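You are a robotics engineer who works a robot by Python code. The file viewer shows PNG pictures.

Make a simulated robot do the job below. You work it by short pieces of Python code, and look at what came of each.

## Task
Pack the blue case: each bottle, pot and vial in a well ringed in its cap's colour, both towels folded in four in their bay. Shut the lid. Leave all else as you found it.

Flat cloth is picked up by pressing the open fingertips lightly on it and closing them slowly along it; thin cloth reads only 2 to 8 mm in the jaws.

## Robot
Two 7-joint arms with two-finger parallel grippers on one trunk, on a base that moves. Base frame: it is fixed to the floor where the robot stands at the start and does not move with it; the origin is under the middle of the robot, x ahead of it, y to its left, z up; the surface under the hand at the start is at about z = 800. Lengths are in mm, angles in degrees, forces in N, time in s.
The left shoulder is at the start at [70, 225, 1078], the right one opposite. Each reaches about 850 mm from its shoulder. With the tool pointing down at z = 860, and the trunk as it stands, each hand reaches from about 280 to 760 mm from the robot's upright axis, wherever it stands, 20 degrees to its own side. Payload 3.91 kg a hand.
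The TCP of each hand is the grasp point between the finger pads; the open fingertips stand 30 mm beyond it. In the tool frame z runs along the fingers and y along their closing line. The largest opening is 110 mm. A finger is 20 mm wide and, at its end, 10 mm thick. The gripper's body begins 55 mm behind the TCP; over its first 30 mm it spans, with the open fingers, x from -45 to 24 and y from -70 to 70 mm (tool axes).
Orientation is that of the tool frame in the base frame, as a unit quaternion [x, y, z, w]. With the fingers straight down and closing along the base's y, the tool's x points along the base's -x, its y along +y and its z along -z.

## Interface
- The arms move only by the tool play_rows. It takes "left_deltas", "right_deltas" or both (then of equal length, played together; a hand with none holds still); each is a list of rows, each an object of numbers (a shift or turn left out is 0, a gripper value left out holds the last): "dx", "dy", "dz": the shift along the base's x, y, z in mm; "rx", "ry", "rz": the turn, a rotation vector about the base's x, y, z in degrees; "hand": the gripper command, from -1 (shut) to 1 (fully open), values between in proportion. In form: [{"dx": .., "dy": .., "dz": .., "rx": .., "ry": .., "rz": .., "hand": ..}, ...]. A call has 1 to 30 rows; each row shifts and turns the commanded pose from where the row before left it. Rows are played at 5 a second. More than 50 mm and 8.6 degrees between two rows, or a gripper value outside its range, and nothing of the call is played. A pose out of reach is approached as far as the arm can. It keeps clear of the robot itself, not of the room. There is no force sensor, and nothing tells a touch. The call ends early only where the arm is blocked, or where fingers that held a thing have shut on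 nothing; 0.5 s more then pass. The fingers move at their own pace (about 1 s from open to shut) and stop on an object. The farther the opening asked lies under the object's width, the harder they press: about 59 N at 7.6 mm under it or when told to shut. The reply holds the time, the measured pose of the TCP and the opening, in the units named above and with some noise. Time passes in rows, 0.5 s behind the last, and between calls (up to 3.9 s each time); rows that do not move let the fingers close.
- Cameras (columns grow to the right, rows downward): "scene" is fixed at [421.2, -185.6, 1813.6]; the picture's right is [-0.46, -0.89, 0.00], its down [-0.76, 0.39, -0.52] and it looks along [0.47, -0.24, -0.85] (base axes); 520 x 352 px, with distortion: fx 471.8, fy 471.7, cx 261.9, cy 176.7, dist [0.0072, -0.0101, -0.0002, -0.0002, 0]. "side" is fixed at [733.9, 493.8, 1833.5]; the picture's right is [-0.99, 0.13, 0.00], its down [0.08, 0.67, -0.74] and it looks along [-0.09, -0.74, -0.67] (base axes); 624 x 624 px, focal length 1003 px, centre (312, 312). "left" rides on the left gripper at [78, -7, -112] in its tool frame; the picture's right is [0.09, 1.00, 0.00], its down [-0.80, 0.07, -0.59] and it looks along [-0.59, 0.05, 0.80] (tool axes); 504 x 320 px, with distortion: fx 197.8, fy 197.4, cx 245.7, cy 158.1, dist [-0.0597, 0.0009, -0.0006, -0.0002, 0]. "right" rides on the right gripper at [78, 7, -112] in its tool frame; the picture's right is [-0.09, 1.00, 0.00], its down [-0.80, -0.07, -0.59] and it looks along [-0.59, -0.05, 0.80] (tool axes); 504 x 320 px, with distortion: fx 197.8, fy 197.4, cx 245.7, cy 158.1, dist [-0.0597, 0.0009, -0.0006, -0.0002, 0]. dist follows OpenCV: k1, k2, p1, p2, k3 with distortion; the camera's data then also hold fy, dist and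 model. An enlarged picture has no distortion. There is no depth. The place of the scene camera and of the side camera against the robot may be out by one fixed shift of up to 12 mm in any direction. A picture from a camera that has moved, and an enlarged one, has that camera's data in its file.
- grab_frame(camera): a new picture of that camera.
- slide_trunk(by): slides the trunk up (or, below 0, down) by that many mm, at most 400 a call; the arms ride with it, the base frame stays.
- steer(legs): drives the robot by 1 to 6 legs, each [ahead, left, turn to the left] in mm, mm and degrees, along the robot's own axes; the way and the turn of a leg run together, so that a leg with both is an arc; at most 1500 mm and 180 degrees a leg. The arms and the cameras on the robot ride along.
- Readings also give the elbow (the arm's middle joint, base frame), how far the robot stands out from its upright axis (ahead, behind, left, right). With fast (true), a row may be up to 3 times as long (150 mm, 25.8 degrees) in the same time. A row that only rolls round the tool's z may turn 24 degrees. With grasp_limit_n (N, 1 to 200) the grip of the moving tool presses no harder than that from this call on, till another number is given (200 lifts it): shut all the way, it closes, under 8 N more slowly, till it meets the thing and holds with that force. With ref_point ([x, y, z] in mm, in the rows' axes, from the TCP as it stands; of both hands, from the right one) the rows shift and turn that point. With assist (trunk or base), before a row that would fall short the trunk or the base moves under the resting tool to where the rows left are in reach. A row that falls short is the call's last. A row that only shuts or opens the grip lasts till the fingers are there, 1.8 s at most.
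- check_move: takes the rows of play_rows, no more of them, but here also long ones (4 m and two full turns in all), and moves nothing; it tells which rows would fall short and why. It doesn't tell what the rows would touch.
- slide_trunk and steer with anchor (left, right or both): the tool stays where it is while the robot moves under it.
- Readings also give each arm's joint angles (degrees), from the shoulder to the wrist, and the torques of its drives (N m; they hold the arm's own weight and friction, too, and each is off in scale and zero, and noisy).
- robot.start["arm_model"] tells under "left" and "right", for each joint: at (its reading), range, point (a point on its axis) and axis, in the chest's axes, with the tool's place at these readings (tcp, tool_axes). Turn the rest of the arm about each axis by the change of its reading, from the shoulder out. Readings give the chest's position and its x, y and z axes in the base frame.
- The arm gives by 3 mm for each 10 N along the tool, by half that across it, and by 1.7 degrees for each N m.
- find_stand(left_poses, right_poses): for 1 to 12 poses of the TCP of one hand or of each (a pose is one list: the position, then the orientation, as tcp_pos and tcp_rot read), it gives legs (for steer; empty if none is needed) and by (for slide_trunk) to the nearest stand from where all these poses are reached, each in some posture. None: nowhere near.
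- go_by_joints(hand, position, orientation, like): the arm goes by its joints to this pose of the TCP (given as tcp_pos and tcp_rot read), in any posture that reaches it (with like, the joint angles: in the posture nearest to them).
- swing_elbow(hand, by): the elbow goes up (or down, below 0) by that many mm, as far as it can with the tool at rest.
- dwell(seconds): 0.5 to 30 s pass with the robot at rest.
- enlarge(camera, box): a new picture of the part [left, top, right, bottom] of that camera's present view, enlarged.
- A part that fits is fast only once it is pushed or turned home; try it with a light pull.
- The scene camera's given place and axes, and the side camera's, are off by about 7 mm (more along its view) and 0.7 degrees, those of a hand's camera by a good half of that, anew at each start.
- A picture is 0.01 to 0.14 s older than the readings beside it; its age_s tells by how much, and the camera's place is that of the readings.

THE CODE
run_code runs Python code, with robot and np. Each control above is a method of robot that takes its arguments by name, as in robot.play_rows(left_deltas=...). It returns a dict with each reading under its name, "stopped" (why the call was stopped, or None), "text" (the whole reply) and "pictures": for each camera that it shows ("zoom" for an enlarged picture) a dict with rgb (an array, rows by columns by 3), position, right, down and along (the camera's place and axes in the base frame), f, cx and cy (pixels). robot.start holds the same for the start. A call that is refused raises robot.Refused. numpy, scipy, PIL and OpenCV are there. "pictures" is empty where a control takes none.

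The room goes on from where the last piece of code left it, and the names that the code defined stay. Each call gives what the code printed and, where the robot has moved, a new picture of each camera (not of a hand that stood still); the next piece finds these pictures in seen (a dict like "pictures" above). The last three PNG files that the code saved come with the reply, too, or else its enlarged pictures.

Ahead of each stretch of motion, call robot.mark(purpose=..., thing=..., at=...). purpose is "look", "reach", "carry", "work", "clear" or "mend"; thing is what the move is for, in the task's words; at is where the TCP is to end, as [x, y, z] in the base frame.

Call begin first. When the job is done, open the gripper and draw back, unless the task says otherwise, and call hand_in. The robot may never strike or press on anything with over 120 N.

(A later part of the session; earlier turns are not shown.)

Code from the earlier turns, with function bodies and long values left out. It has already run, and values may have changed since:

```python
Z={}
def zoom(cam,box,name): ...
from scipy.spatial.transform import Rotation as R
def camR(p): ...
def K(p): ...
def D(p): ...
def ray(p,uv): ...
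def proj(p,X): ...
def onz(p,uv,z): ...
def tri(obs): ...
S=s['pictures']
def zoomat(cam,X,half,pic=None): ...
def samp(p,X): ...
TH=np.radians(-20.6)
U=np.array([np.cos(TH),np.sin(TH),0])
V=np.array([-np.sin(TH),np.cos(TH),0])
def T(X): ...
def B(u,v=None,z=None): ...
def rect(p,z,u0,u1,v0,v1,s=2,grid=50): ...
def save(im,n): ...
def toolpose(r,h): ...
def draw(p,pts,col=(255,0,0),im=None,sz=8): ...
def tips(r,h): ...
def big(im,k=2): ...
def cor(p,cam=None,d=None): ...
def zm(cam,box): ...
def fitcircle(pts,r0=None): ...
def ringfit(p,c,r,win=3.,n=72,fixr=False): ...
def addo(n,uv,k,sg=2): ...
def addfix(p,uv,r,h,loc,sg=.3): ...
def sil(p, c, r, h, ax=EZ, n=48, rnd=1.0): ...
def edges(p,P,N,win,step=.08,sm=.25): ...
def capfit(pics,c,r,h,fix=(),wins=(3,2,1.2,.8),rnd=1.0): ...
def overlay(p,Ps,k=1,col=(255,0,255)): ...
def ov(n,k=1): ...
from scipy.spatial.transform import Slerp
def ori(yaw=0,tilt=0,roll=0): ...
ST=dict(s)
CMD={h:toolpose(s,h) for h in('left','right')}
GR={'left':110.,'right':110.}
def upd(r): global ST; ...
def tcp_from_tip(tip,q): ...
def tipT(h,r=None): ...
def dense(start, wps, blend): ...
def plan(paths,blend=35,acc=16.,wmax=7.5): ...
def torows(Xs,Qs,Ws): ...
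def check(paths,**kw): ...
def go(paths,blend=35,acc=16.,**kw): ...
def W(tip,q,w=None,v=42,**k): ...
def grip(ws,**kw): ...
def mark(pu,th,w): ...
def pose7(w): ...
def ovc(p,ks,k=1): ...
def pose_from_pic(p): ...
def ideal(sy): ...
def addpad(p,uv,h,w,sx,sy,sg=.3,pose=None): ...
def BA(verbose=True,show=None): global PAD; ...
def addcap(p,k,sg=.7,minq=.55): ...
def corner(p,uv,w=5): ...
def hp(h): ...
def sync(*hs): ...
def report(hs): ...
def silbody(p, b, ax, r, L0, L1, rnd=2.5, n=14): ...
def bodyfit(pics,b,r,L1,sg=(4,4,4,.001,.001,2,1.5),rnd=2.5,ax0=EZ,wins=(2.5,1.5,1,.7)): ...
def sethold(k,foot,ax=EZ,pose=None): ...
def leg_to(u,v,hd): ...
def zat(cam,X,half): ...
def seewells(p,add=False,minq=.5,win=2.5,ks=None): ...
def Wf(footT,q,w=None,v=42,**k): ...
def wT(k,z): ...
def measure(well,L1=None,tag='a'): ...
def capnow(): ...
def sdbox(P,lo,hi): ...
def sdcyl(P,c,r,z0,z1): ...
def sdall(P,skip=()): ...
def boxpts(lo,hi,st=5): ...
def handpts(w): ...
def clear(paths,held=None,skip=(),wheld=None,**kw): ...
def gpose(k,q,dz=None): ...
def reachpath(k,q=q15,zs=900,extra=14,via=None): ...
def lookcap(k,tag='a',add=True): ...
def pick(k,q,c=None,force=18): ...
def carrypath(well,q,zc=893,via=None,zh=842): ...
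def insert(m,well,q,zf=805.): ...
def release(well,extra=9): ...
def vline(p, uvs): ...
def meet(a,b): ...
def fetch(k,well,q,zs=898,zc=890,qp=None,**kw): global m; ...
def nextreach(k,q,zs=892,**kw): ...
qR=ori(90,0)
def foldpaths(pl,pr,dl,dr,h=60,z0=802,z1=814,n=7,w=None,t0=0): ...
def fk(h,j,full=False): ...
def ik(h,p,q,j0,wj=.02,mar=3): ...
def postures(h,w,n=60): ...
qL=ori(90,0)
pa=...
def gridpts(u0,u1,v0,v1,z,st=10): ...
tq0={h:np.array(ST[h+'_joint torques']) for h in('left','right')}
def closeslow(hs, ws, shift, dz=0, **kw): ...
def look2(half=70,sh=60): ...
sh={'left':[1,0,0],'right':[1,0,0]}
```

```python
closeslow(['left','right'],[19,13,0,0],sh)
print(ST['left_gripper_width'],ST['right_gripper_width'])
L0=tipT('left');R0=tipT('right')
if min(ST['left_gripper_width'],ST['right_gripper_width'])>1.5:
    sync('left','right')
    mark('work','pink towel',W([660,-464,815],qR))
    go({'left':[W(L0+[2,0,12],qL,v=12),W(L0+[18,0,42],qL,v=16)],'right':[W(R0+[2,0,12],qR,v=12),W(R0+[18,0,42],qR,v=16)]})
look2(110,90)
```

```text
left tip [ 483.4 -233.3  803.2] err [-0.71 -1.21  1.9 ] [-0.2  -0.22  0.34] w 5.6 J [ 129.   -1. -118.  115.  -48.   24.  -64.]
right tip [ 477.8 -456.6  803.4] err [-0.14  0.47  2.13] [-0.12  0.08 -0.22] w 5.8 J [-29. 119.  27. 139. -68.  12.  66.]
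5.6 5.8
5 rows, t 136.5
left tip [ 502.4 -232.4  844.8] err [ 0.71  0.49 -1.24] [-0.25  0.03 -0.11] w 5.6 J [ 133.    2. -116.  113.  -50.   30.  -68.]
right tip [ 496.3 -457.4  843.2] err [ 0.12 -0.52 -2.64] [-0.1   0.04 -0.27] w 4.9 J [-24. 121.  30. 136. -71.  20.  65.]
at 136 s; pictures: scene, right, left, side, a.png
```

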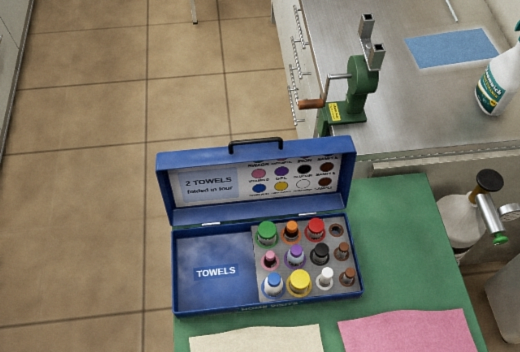

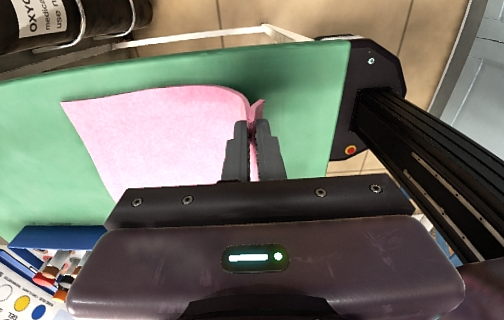

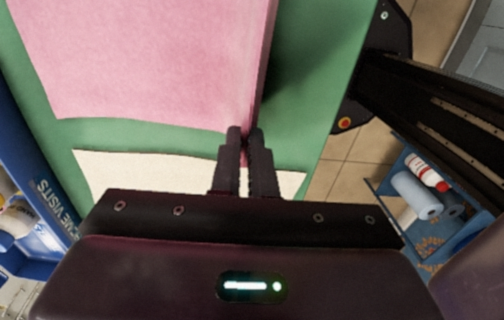

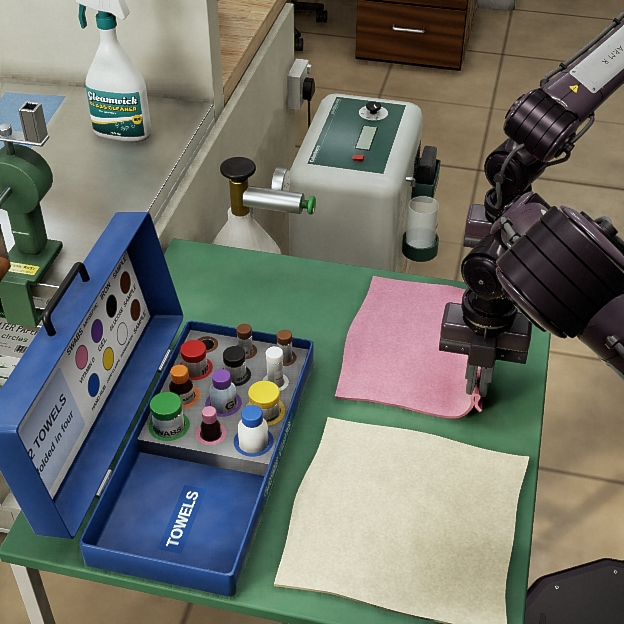

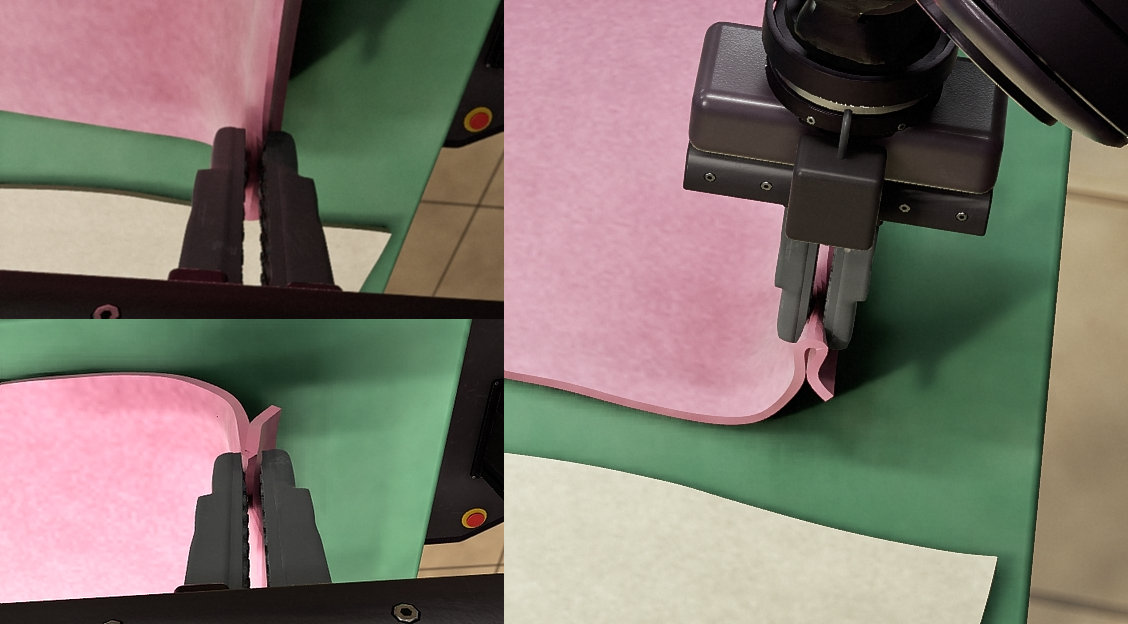

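```python
sync('left','right')
def arc(v0,dv,q,uend): return [W([530,v0+dv*.25,868],q,v=20,b=25),W([570,v0+dv*.55,872],q,v=20,b=25),W([610,v0+dv*.85,853],q,v=18,b=25),W([uend,v0+dv,822],q,v=14)]
go({'left':arc(-232.5,-7,qL,633),'right':arc(-457.4,-7,qR,629)})
look2(130,110)
```

```text
11 rows, t 139.1
left tip [ 633.1 -239.2  820.9] err [ 0.19  0.17 -1.12] [ 0.27  0.09 -0.03] w 5.6 J [ 126.   -7. -129.   86.  -48.   38.  -86.]
right tip [ 629.6 -463.4  821.6] err [ 0.45  0.95 -0.44] [ 0.01 -0.36  0.21] w 4.9 J [-43. 138.  34. 108. -60.  24.  56.]
at 139 s; pictures: scene, right, left, side, a.png
```

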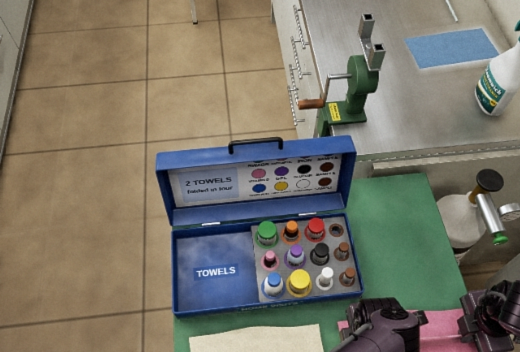

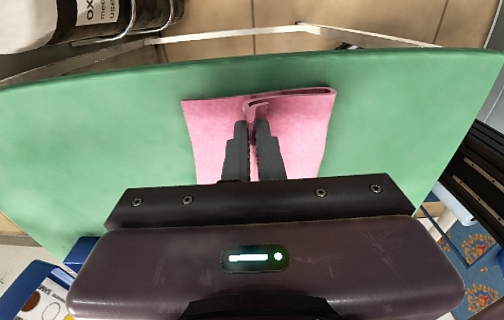

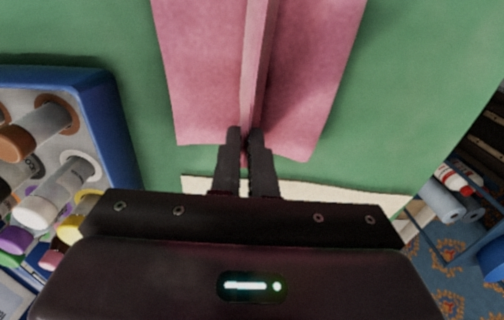

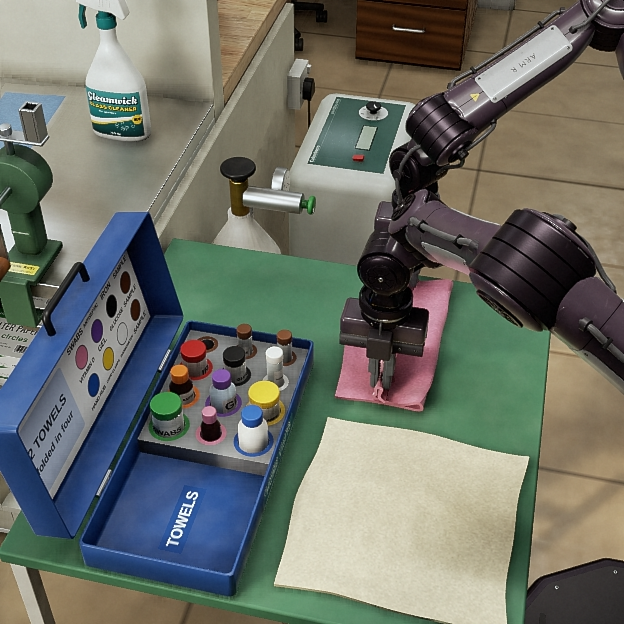

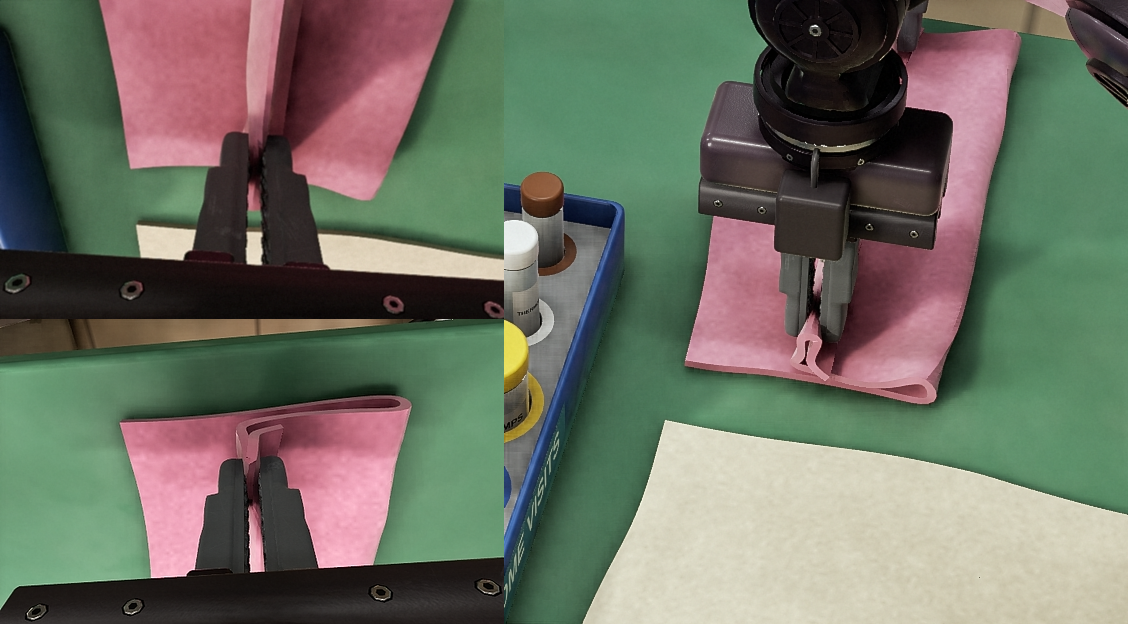

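```python
sync('left','right');L0=tipT('left');R0=tipT('right')
mark('clear','pink towel',W(R0+[42,0,0],qR))
def rel(t,q,d): d=np.array(d,float);return [W(t+d*2+[0,0,-2],q,22,v=5,b=0),W(t+d*17+[0,0,-3],q,44,v=7,b=0),W(t+d*42+[0,0,-1],q,44,v=9)]
go({'left':rel(L0,qL,[1,0,0]),'right':rel(R0,qR,[1,0,0])})
look2(130,110)
```

```text
8 rows, t 141.2
left tip [ 675.6 -238.9  821.2] err [ 0.07 -0.15  0.39] [-0.07 -0.14 -0.01] w 43.7 J [ 120.   -8. -128.   74.  -56.   39.  -96.]
right tip [ 671.8 -464.3  820.7] err [-0.31 -0.75 -0.02] [0.22 0.24 0.18] w 43.7 J [-49. 142.  36.  96. -61.  28.  52.]
at 141 s; pictures: scene, right, left, side, a.png
```

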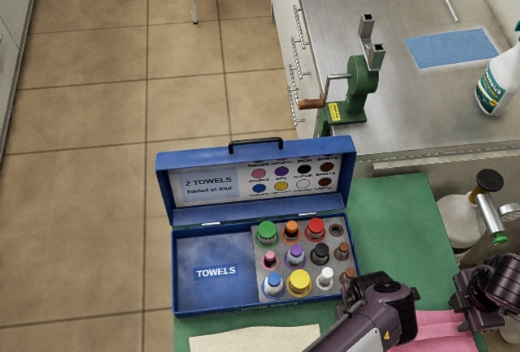

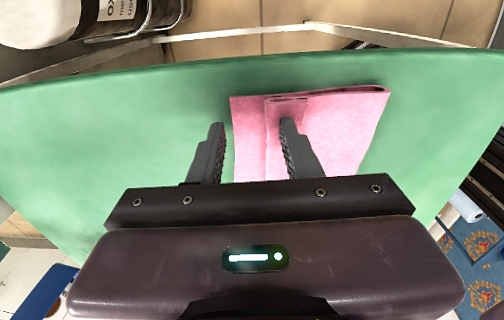

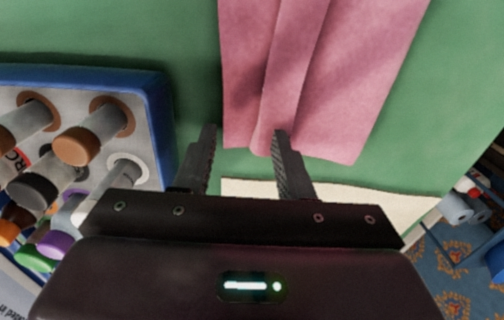

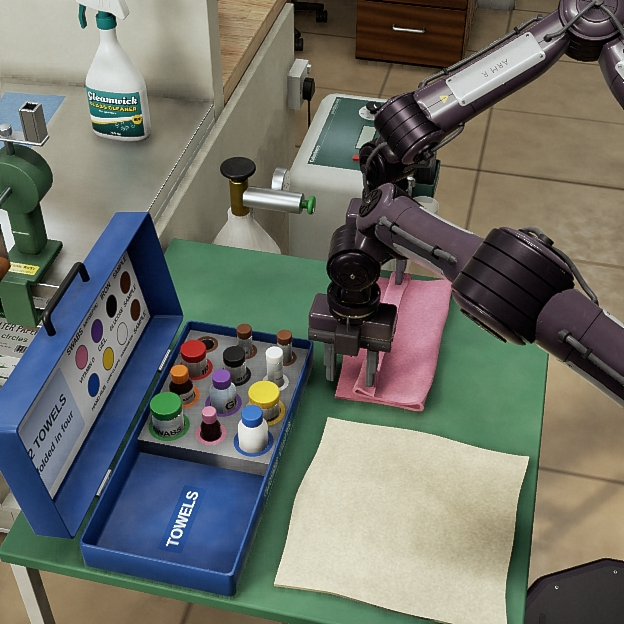

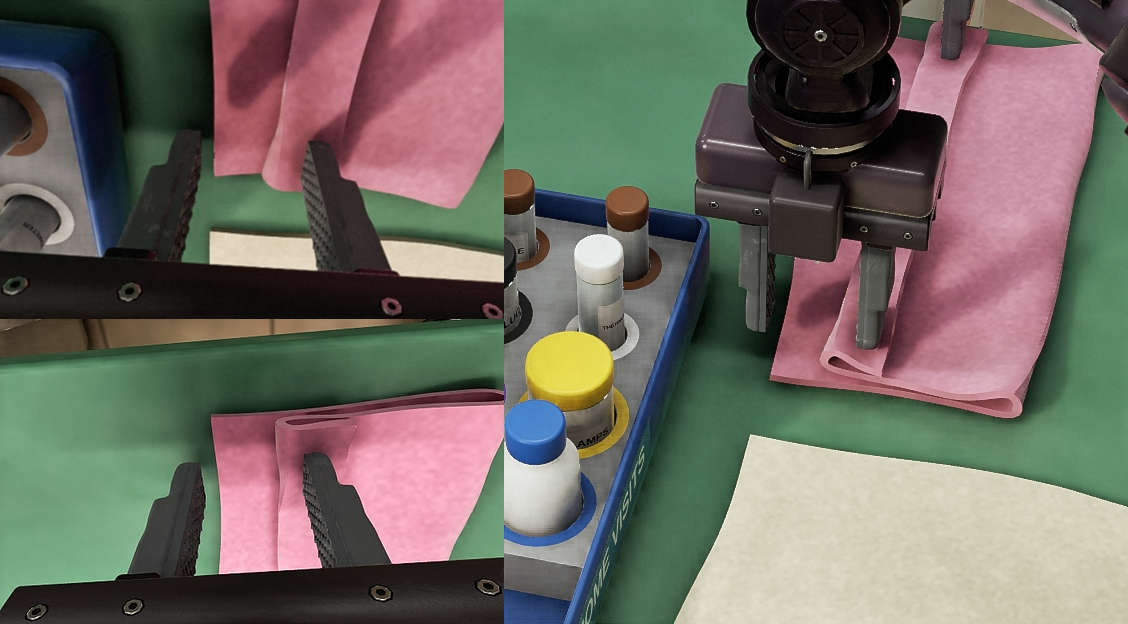

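```python
sync('left','right');L0=tipT('left');R0=tipT('right')
mark('work','pink towel',W(R0+[30,0,10],qR))
def stroke(t,q): return [W([t[0]+1,t[1],815],q,44,v=6,b=2),W([t[0]+18,t[1],814.5],q,30,v=6,b=0),W([t[0]+28,t[1],816],q,22,v=6,b=3),W([t[0]+30,t[1],832],q,22,v=9)]
go({'left':stroke(L0,qL),'right':stroke(R0+[2,0,0],qR)})
look2(130,110)
```

```text
8 rows, t 143.6
left tip [ 705.3 -238.4  831.6] err [ 0.03  0.1  -0.44] [ 0.09  0.25 -0.03] w 22.1 J [ 116.  -11. -127.   62.  -64.   42. -106.]
right tip [ 704.5 -464.7  831.9] err [ 0.31 -0.02 -0.1 ] [-0.14  0.1  -0.3 ] w 21.8 J [-53. 146.  38.  88. -63.  31.  48.]
at 144 s; pictures: scene, right, left, side, a.png
```

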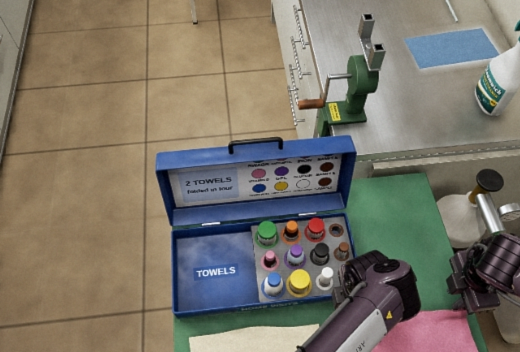

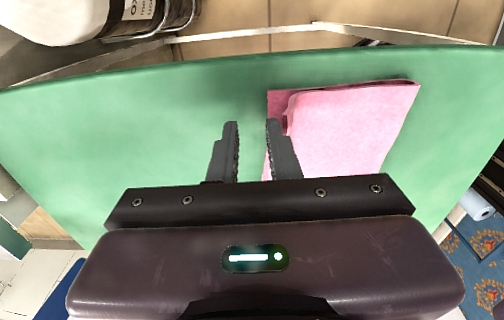

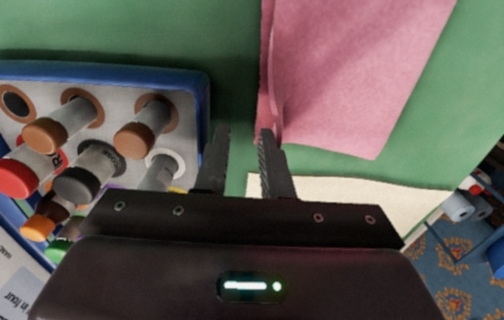

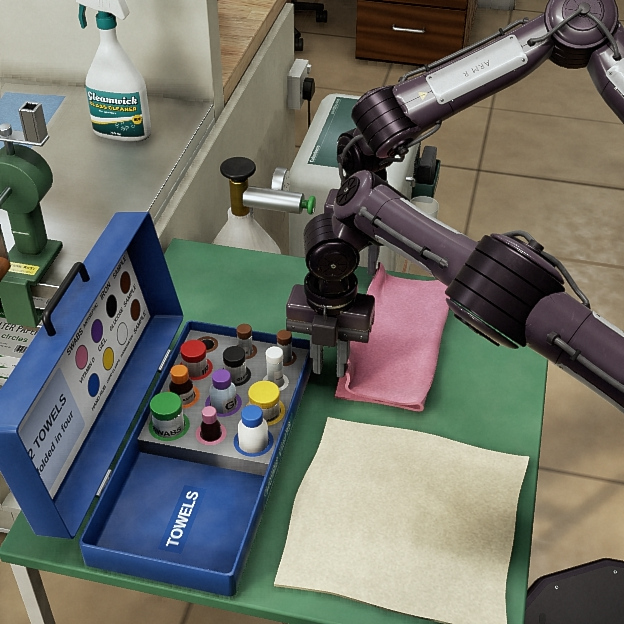

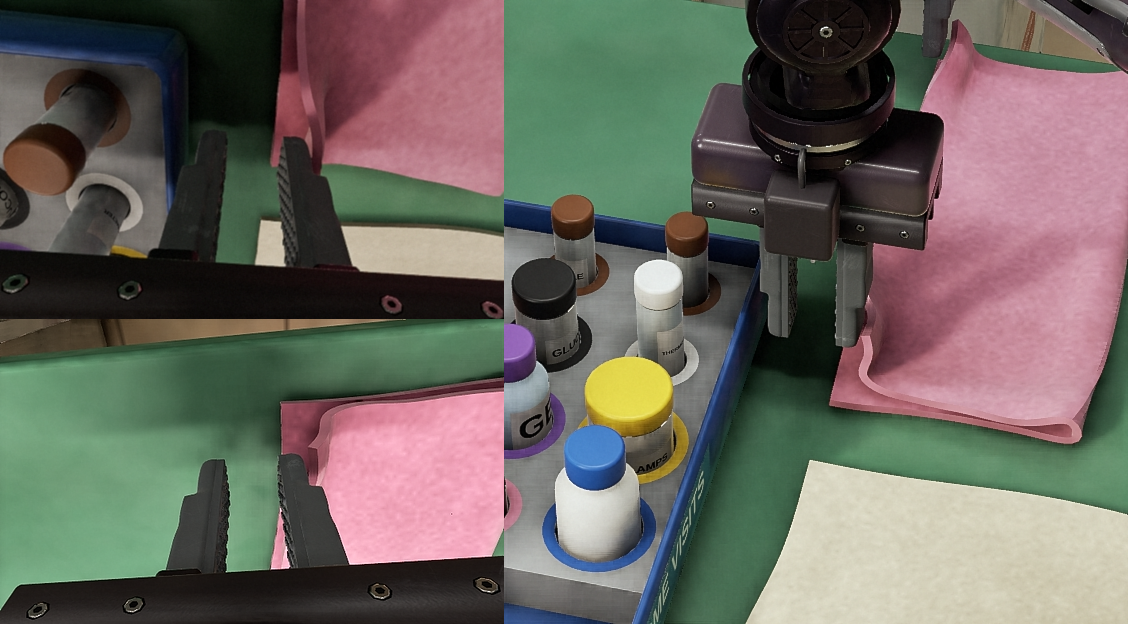

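```python
sync('left','right');L0=tipT('left');R0=tipT('right');q180=ori(180,0)
pa={'left':[W(L0+[2,0,30],qL,22,v=25,b=15),W([680,-285,885],ori(130,0),50),W([634,-348,870],q180,66)],'right':[W(R0+[2,0,30],qR,22,v=25,b=15),W([630,-510,905],qR,40),W([520,-540,920],qR,50)]}
clear({'left':pa['left']})
r=check({'left':pa['left']+[W([634,-350,806],q180),W([634,-350,975],q180),W([833,60,975],q180),W([833,85,915],q180),W([833,-15,822],q180)]})
r=check(pa)
if 'every row' in r['text']:
    mark('reach','pink towel',W([634,-350,806],q180));go(pa)
    Z['t1']=zm('side',[290,240,490,440]);Z['t2']=zm('left',[60,0,440,240])
    save(np.hstack([rect(cor(Z['t1']),808,520,740,-520,-180,1.8),rect(cor(Z['t2']),808,520,740,-520,-180,1.8)]),'a')
```

```text
clear: [((11.0, 0.0), ('fing', 'wall'))]
36 rows: left hand would fall short: row 9, 10, 11, 12, 13, 14, 15, 16, 17, 18, 23, 24, 25, 26, 27, 28, 29, 30 (row 9: the arm would meet the robot's body; short by 11.0 mm and 7.0 degrees; another posture of the arm reaches the last pose; with assist the robot looks for a place from which the rows are in reach)
16 rows: left hand would fall short: row 11, 12, 13, 14, 15 (row 11: the arm would meet the robot's body; short by 10.0 mm and 6.0 degrees; no clear posture reaches the last pose from here; it does with the base 100.0 mm ahead and 0.0 to the left; it does with the tool turned by [-5.0, -14.0, 0.0] degrees about the base axes; with assist the robot looks for a place from which the rows are in reach)
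at 144 s; pictures: scene, side
```

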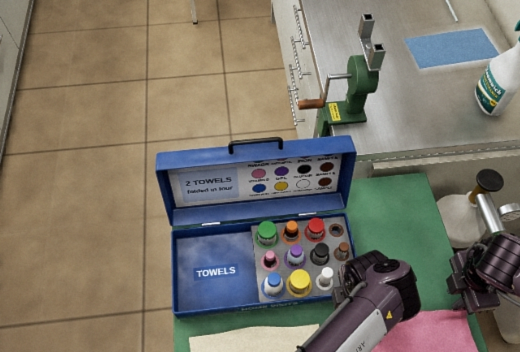

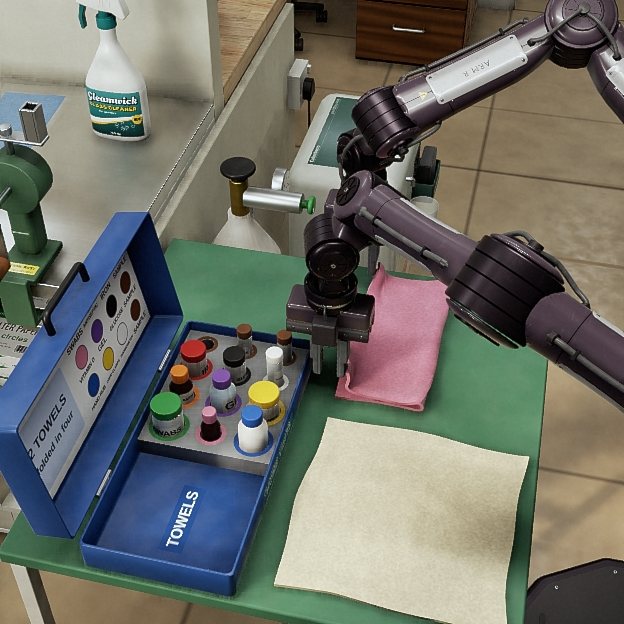

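```python
Lp=[pose7(W(*a)) for a in[([634,-350,806],q180),([634,-350,975],q180),([833,85,915],q180),([833,-15,822],q180),([562,75,802],qL),([562,75,925],qL),([672,75,820],qL),([630,-38,806],q180)]]
Rp=[pose7(W(*a)) for a in[([562,-152,802],qR),([562,-152,925],qR),([672,-152,820],qR)]]
print(robot.find_stand(left_poses=Lp)['text']);print(robot.find_stand(right_poses=Rp)['text'])
try: print(robot.find_stand(left_poses=Lp,right_poses=Rp)['text'])
except Exception as e: print(e)
# the same rows, shifted back, stand in for a base further ahead
def shifted(wl,d): return [dict(w,p=w['p']-B(d)) for w in wl]
for d in([70,0,0],[100,0,0],[100,-30,0],[100,0,60],[130,0,60]):
    print(d)
    wl=[W([680,-285,885],ori(130,0)),W([634,-350,870],q180),W([634,-350,806],q180),W([634,-350,975],q180),W([833,60,975],q180),W([833,85,915],q180),W([833,-15,822],q180)]
    wr=[W([630,-510,905],qR)]+[W([560,-570,920],qR)]*6
    check({'left':shifted(wl,d),'right':shifted(wr,d)})
```

```text
legs: [[0.0, 0.0, -30.0]]
by: 0.0
legs: [[75.0, 0.0, 0.0]]
by: 100.0
legs: [[150.0, 0.0, 0.0]]
by: 200.0
[70, 0, 0]
35 rows: left hand would fall short: row 15 (row 15: the arm would meet the robot's body; short by 41.0 mm and 0.0 degrees; another posture of the arm reaches the last pose; with assist the robot looks for a place from which the rows are in reach)
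[100, 0, 0]
35 rows: left hand would fall short: row 15 (row 15: the arm would meet the robot's body; short by 9.0 mm and 0.0 degrees; another posture of the arm reaches the last pose; with assist the robot looks for a place from which the rows are in reach)
[100, -30, 0]
35 rows: every row is in reach
[100, 0, 60]
35 rows: every row is in reach
[130, 0, 60]
35 rows: every row is in reach
at 144 s; pictures: scene, side
```

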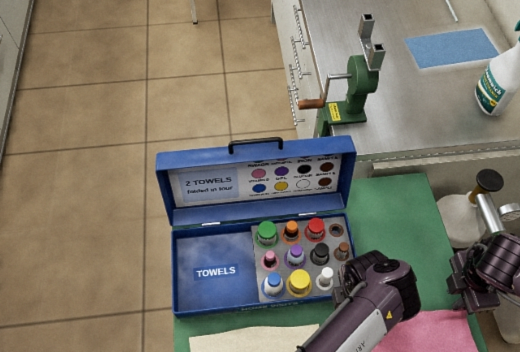

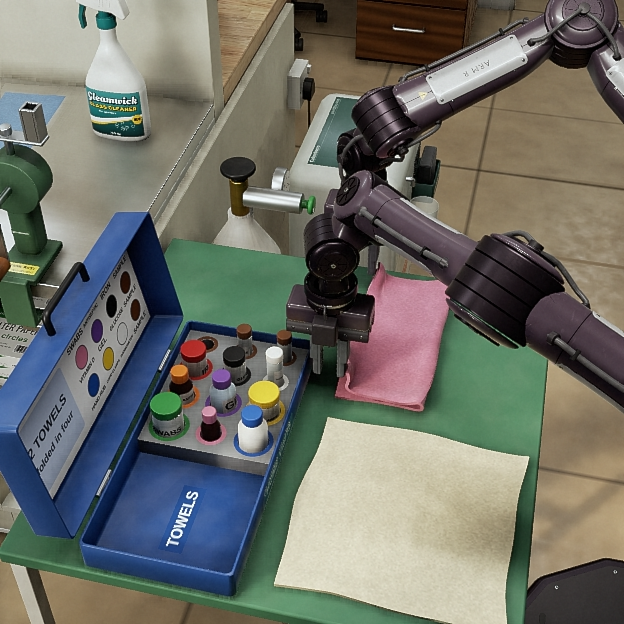

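```python
p=cor(Z['v1r'])
for d in([100,0,60],[100,0,100],[100,0,140],[110,-10,120]):
    print(d)
    wl=[W([680,-285,885],ori(130,0)),W([634,-350,870],q180),W([634,-350,806],q180),W([634,-350,975],q180),W([833,60,975],q180),W([833,85,915],q180),W([833,-15,822],q180),W([800,0,900],q180),W([562,75,850],qL),W([562,75,802],qL),W([562,75,925],qL),W([672,75,820],qL)]
    wr=[W([630,-510,905],qR)]+[W([560,-570,920],qR)]*6+[W([560,-400,900],qR),W([562,-152,850],qR),W([562,-152,802],qR),W([562,-152,925],qR),W([672,-152,820],qR)]
    def rws(h,wl):
        X=[CMD[h][0]]+[w['p'] for w in wl];Q=R.concatenate([CMD[h][1]]+[w['q'] for w in wl]);n=len(wl);t=np.linspace(0,n,2*n+1)
        return torows(np.stack([np.interp(t,np.arange(n+1),np.array(X)[:,c]) for c in range(3)],1),Slerp(np.arange(n+1),Q)(t),np.full(len(t),50))
    print(robot.check_move(left_deltas=rws('left',shifted(wl,d)),right_deltas=rws('right',shifted(wr,d)))['text'][:500])
a=zm('left',[380,0,504,260]);b=zm('right',[380,60,504,260])
save(np.hstack([a['rgb'],b['rgb']]),'a');Z['ca']=a;Z['cb']=b
```

```text
[100, 0, 60]
right hand would fall short: row 17, 18, 19, 20, 21, 22, 23, 24 (row 17: joint 1, 2 at its end (1 is at the shoulder); short by 4.0 mm and 0.0 degrees; another posture of the arm reaches the last pose; with assist the robot looks for a place from which the rows are in reach)
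[100, 0, 100]
right hand would fall short: row 17, 18, 19, 20, 21, 22, 23, 24 (row 17: joint 1, 2 at its end (1 is at the shoulder); short by 16.0 mm and 0.0 degrees; another posture of the arm reaches the last pose; with assist the robot looks for a place from which the rows are in reach)
[100, 0, 140]
right hand would fall short: row 17, 18, 19, 20, 21, 22, 23, 24 (row 17: joint 1, 2 at its end (1 is at the shoulder); short by 33.0 mm and 0.0 degrees; another posture of the arm reaches the last pose; with assist the robot looks for a place from which the rows are in reach)
[110, -10, 120]
right hand would fall short: row 17, 18, 19, 20, 21, 22, 23, 24 (row 17: joint 1, 2 at its end (1 is at the shoulder); short by 34.0 mm and 0.0 degrees; another posture of the arm reaches the last pose; with assist the robot looks for a place from which the rows are in reach)
at 144 s; pictures: scene, side, a.png
```

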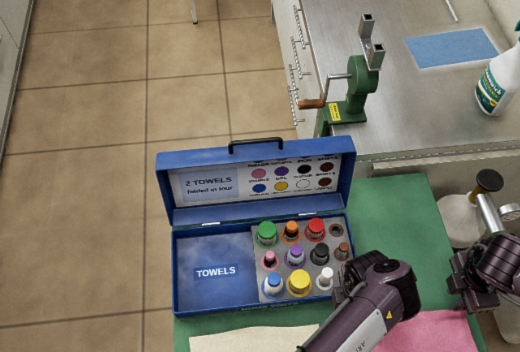

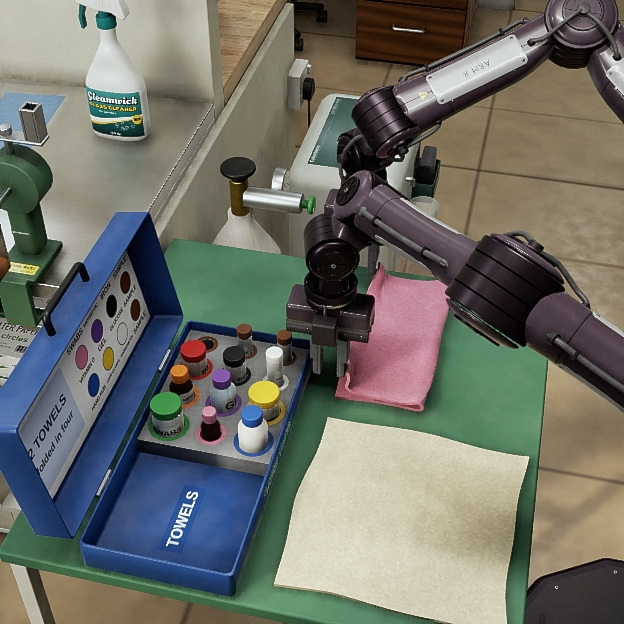

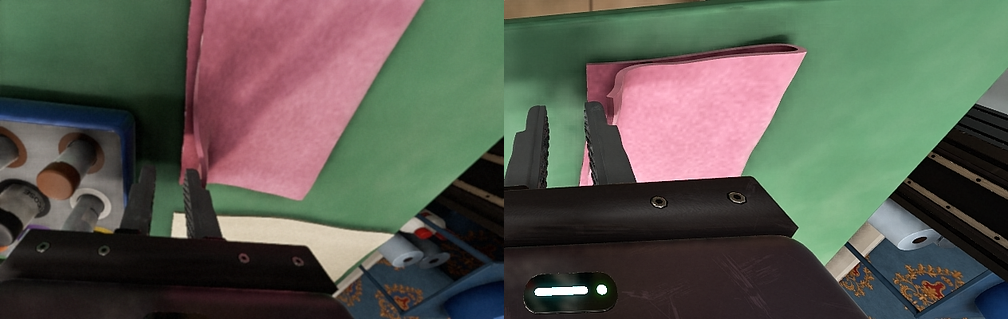

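```python
sync('left','right');L0=tipT('left');R0=tipT('right')
pa={'left':[W(L0+[0,0,32],qL,22,v=25,b=15),W([630,-90,875],qL,50,b=60),W([565,70,850],qL,50,b=25),W([565,70,815],qL,50,v=22)],
    'right':[W(R0+[0,0,32],qR,22,v=25,b=15),W([626,-318,875],qR,50,b=60),W([560,-158,850],qR,50,b=25),W([560,-158,815],qR,50,v=22)]}
clear({'left':pa['left']});clear({'right':pa['right']})
ext={'left':[W([565,70,801],qL),W([565,70,922],qL),W([688,70,818],qL),W([700,70,860],qL)],'right':[W([560,-158,801],qR),W([560,-158,922],qR),W([683,-158,818],qR),W([695,-158,860],qR)]}
check({h:pa[h]+ext[h] for h in pa});
```

```text
clear: [((11.0, 0.0), ('fing', 'wall'))]
clear: []
21 rows: right hand would fall short: row 7, 8, 9, 10, 11, 15, 16, 17, 18, 19, 20 (row 7: joint 1, 2, 5 at its end (1 is at the shoulder); short by 31.0 mm and 0.0 degrees; the last pose is in reach with the trunk moved by 350.0 mm; with assist the robot looks for a place from which the rows are in reach)
at 144 s; pictures: scene, side
```

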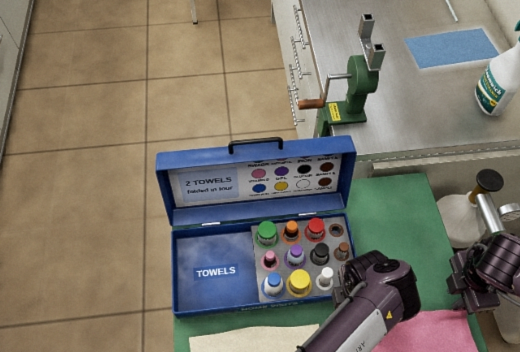

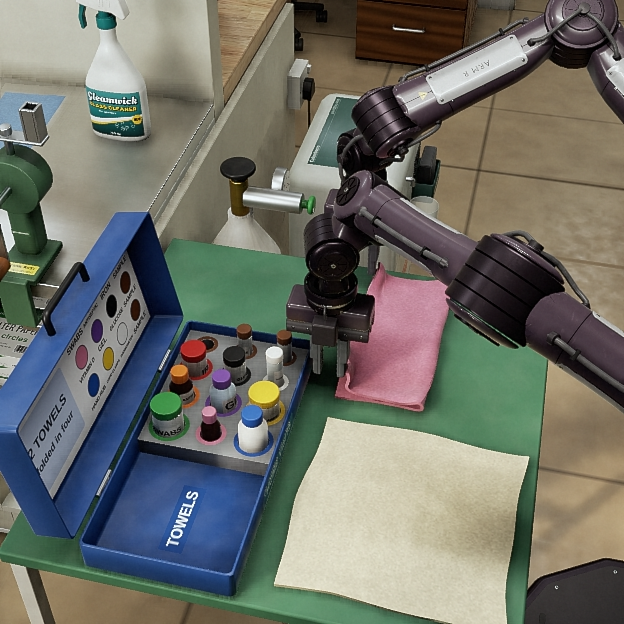

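```python
def virt(wl,stand):
    # waypoints as the arms would see them from another stand (u,v,heading,trunk dz)
    x,y,h=ST['robot x, y, heading'];o=np.array([x,y,0]);o2=B(stand[0],stand[1],stand[3]);M=R.from_rotvec([0,0,np.radians(h)-TH-np.radians(stand[2])])
    return [dict(w,p=o+M.apply(w['p']-o2),q=M*w['q']) for w in wl]
def rws(h,wl,k=2):
    X=[CMD[h][0]]+[w['p'] for w in wl];Q=R.concatenate([CMD[h][1]]+[w['q'] for w in wl]);n=len(wl);t=np.linspace(0,n,k*n+1)
    return torows(np.stack([np.interp(t,np.arange(n+1),np.array(X)[:,c]) for c in range(3)],1),Slerp(np.arange(n+1),Q)(t),np.full(len(t),50))
def lean(yaw,a): return R.from_rotvec(-V*np.radians(a))*ori(yaw,0)   # fingers point away from the robot by a
q0v=ori(0,0)
for stand in[(190,-95,20,0),(190,-95,30,0),(170,-50,15,0),(170,-50,25,0),(170,-50,25,-60),(190,-95,30,-60)]:
    pre=[W([634,-350,860],q0v),W([634,-350,806],q0v),W([634,-350,975],ori(30,0))]
    wr=pre+virt([W([850,24,975],lean(90,10)),W([900,24,915],lean(90,18)),W([790,24,822],lean(90,18)),W([760,0,900],qR),W([560,-158,850],qR),W([560,-158,801],qR),W([560,-158,922],qR),W([690,-158,818],qR),W([637,-44,860],ori(20,0)),W([637,-44,806],q0v),W([637,-44,975],ori(30,0))],stand)
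    wl=[W([650,-100,900],qL)]+virt([W([480,230,920],qL)]*6+[W([565,70,850],qL),W([565,70,801],qL),W([565,70,922],qL),W([695,70,818],qL)]+[W([520,250,920],qL)]*3,stand)
    print(stand,robot.check_move(left_deltas=rws('left',wl),right_deltas=rws('right',wr))['text'][:420])
```

```text
(190, -95, 20, 0) right hand would fall short: row 6, 7, 8, 9, 10, 11, 12, 13, 14, 15, 24, 25, 26, 27, 28 (row 6: joint 2, 5 at its end (1 is at the shoulder); short by 32.0 mm and 6.0 degrees; the last pose is in reach with the trunk moved by -100.0 mm; with assist the robot looks for a place from which the rows are in reach)
(190, -95, 30, 0) right hand would fall short: row 6, 7, 8, 9, 10, 11, 12, 13, 14, 16, 17, 18, 19, 20, 25, 26, 27 (row 6: joint 2, 5 at its end (1 is at the shoulder); short by 32.0 mm and 6.0 degrees; another posture of the arm reaches the last pose; with assist the robot looks for a place from which the rows are in reach)
(170, -50, 15, 0) right hand would fall short: row 6, 7, 8, 9, 10, 11, 12, 13, 14, 15, 24, 25, 26, 27, 28 (row 6: joint 2, 5 at its end (1 is at the shoulder); short by 32.0 mm and 6.0 degrees; the last pose is in reach with the trunk moved by -150.0 mm; with assist the robot looks for a place from which the rows are in reach)
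(170, -50, 25, 0) right hand would fall short: row 6, 7, 8, 9, 10, 11, 12, 13, 14, 26, 27 (row 6: joint 2, 5 at its end (1 is at the shoulder); short by 32.0 mm and 6.0 degrees; another posture of the arm reaches the last pose; with assist the robot looks for a place from which the rows are in reach)
(170, -50, 25, -60) left hand would fall short: row 22 (row 22: the arm would meet the robot's body; short by 16.0 mm and 0.0 degrees; another posture of the arm reaches the last pose; with assist the robot looks for a place from which the rows are in reach)
right hand would fall short: row 6, 7, 8, 9, 10, 11, 12, 13, 14, 26, 27 (row 6: joint 2, 5 at its end (1 is at the shoulder); short by 32.0 mm and 6.0 degrees; another posture of th
(190, -95, 30, -60) right hand would fall short: row 6, 7, 8, 9, 10, 11, 12, 13, 14, 16, 17, 18, 19, 25, 26, 27 (row 6: joint 2, 5 at its end (1 is at the shoulder); short by 32.0 mm and 6.0 degrees; another posture of the arm reaches the last pose; with assist the robot looks for a place from which the rows are in reach)
at 144 s; pictures: scene, side
```

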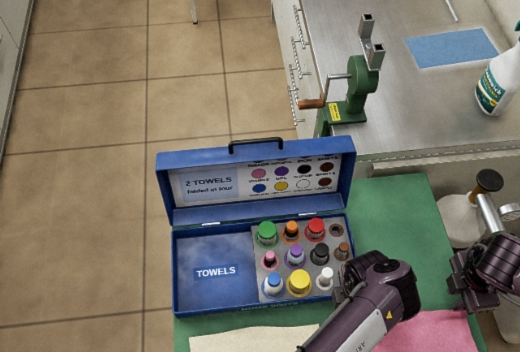

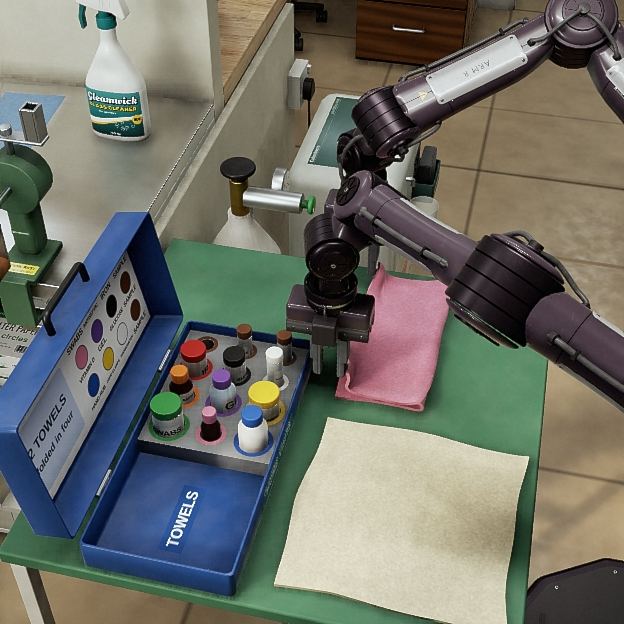

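```python
sync('left','right');L0=tipT('left');R0=tipT('right')
pa={'left':[W(L0+[0,0,30],qL,22,v=25,b=15),W([565,-255,885],ori(150,0),64)],'right':[W(R0+[0,0,30],qR,22,v=25,b=15),W([480,-520,915],qR,50)]}
r=check(pa)
stand=(255,-222,0,0)
wl=pa['left']+virt([W([634,-350,870],q180),W([634,-350,806],q180),W([634,-350,965],q180),W([780,-80,990],q180),W([833,-45,965],q180),W([833,-45,915],q180),W([833,70,822],q180),W([833,75,900],q180)],stand)
wr=pa['right']+[pa['right'][-1]]*8
r2=robot.check_move(left_deltas=rws('left',wl,3),right_deltas=rws('right',wr,3));print(r2['text'][:500])
if 'every row' in r['text'] and 'every row' in r2['text']:
    mark('reach','pink towel',W([634,-350,806],q180));go(pa)
    Z['t1']=zm('side',[290,240,490,440]);save(rect(cor(Z['t1']),808,520,740,-520,-180,2.4),'a')
```

```text
12 rows: every row is in reach
every row is in reach
12 rows, t 146.6
left tip [ 565.  -255.1  885.8] err [-0.17 -0.19  0.78] [ 0.23 -0.28  0.17] w 63.2 J [ 124.    0. -107.   94.  -71.   32.  -26.]
right tip [ 480.6 -519.8  915.8] err [0.6  0.27 0.83] [-0.2  -0.04  0.3 ] w 50.8 J [  9. 128.   5. 135. -71.  36.  50.]
at 147 s; pictures: scene, right, left, side, a.png
```

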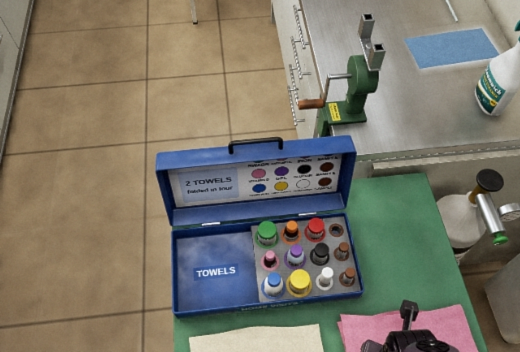

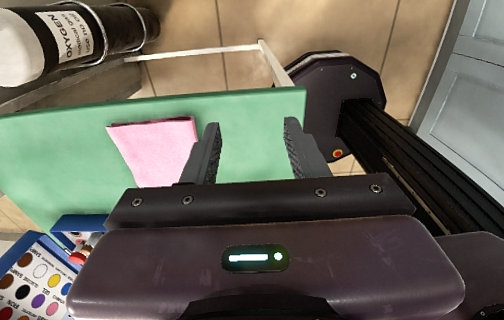

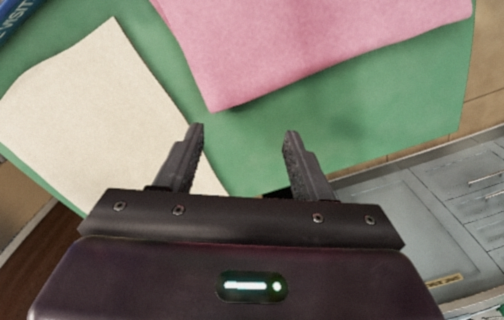

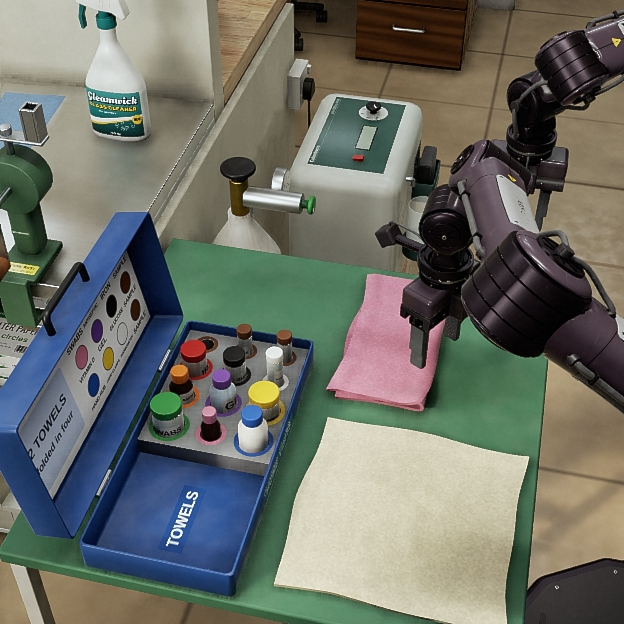

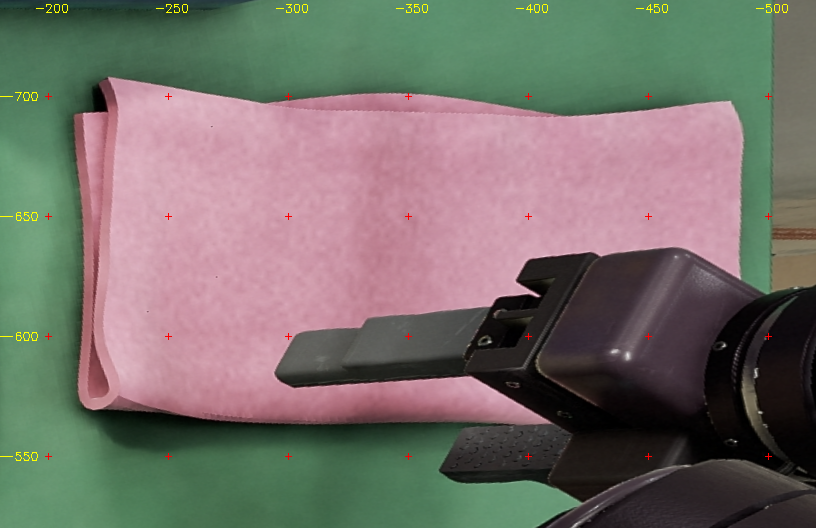

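```python
a=zm('right',[220,20,440,180]);save(big(a['rgb'],2),'a')
p=cor(S['left']);save(np.hstack([rect(cor(Z['l_c']),0,200,700,-200,250,1.2),rect(cor(a),0,200,700,-650,-200,1.2)]),'b')
```

```text
at 147 s; pictures: a.png, b.png
```

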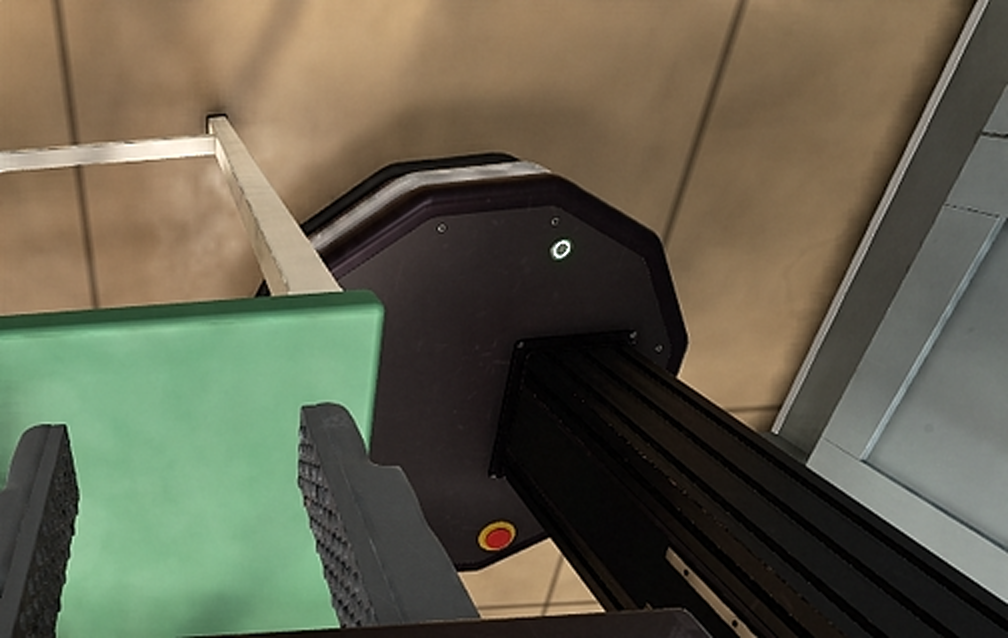

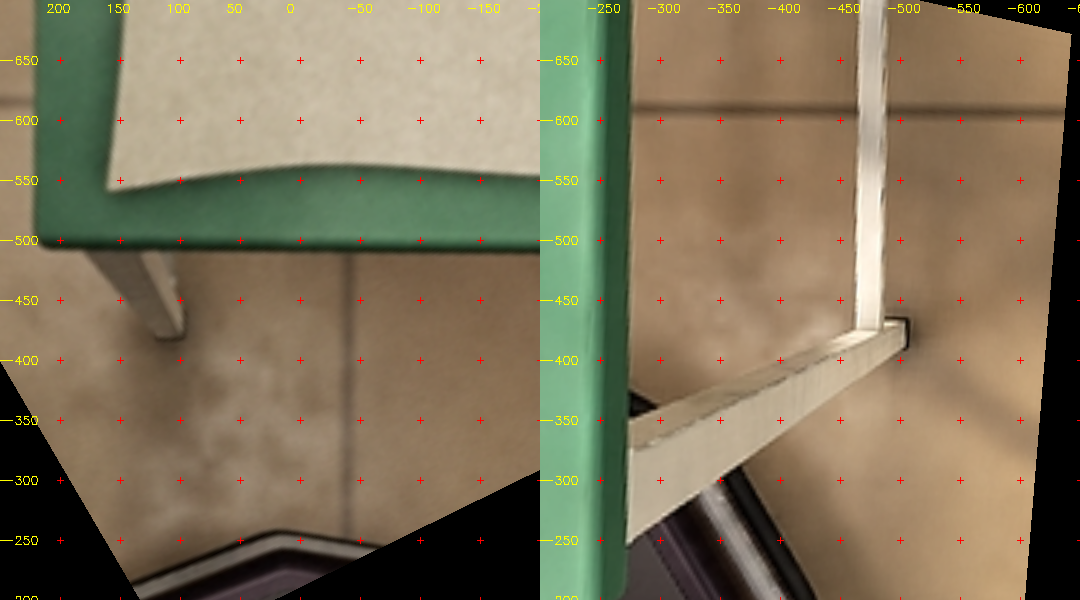

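```python
lg=leg_to(255,-220,0);print(lg)
r=upd(robot.steer(legs=[lg]));print(r['stopped'],T([*r['robot x, y, heading'][:2],0]),r['robot x, y, heading'])
sync('right','left');report(['right','left'])
pa={'left':[W([633,-355,850],q180,64,b=22),W([633,-355,818],q180,64,v=20,b=0),W([633,-355,804.8],q180,64,v=7)]}
r=check(pa)
if 'every row' in r['text']:
    go(pa)
def lookL(half=130,sh=110,c=None,rc=None):
    L=tipT('left') if c is None else np.array(c,float)
    Z['pl']=zat('left',B(L),half);Z['ps']=zat('side',B(L),sh);Z['pr']=zat('right',B(L),rc or 70)
    save(np.hstack([np.vstack([Z['pl']['rgb'],Z['pr']['rgb']])[:624],Z['ps']['rgb']]),'a')
lookL(200,100,rc=120)
```

```text
[105.12262627812214, -31.303202212048017, -0.7000000000000028]
None [ 255.6 -218.5    0. ] [162.4, -294.5, -20.5]
right tip [ 582.9 -553.   915.9] err [0. 0. 0.] [0. 0. 0.] w 50.8 J [ 10. 127.   5. 135. -71.  36.  50.]
left tip [ 669.7 -288.9  885.7] err [0. 0. 0.] [0. 0. 0.] w 63.2 J [ 124.    0. -107.   94.  -71.   32.  -26.]
10 rows: every row is in reach
10 rows, t 150.8
left tip [ 633.2 -355.2  805.8] err [ 0.28 -0.16  1.03] [-0.17  0.15  0.07] w 63.2 J [ 113.  -12. -107.   88.  -68.   23.   12.]
at 151 s; pictures: scene, right, left, side, a.png
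```

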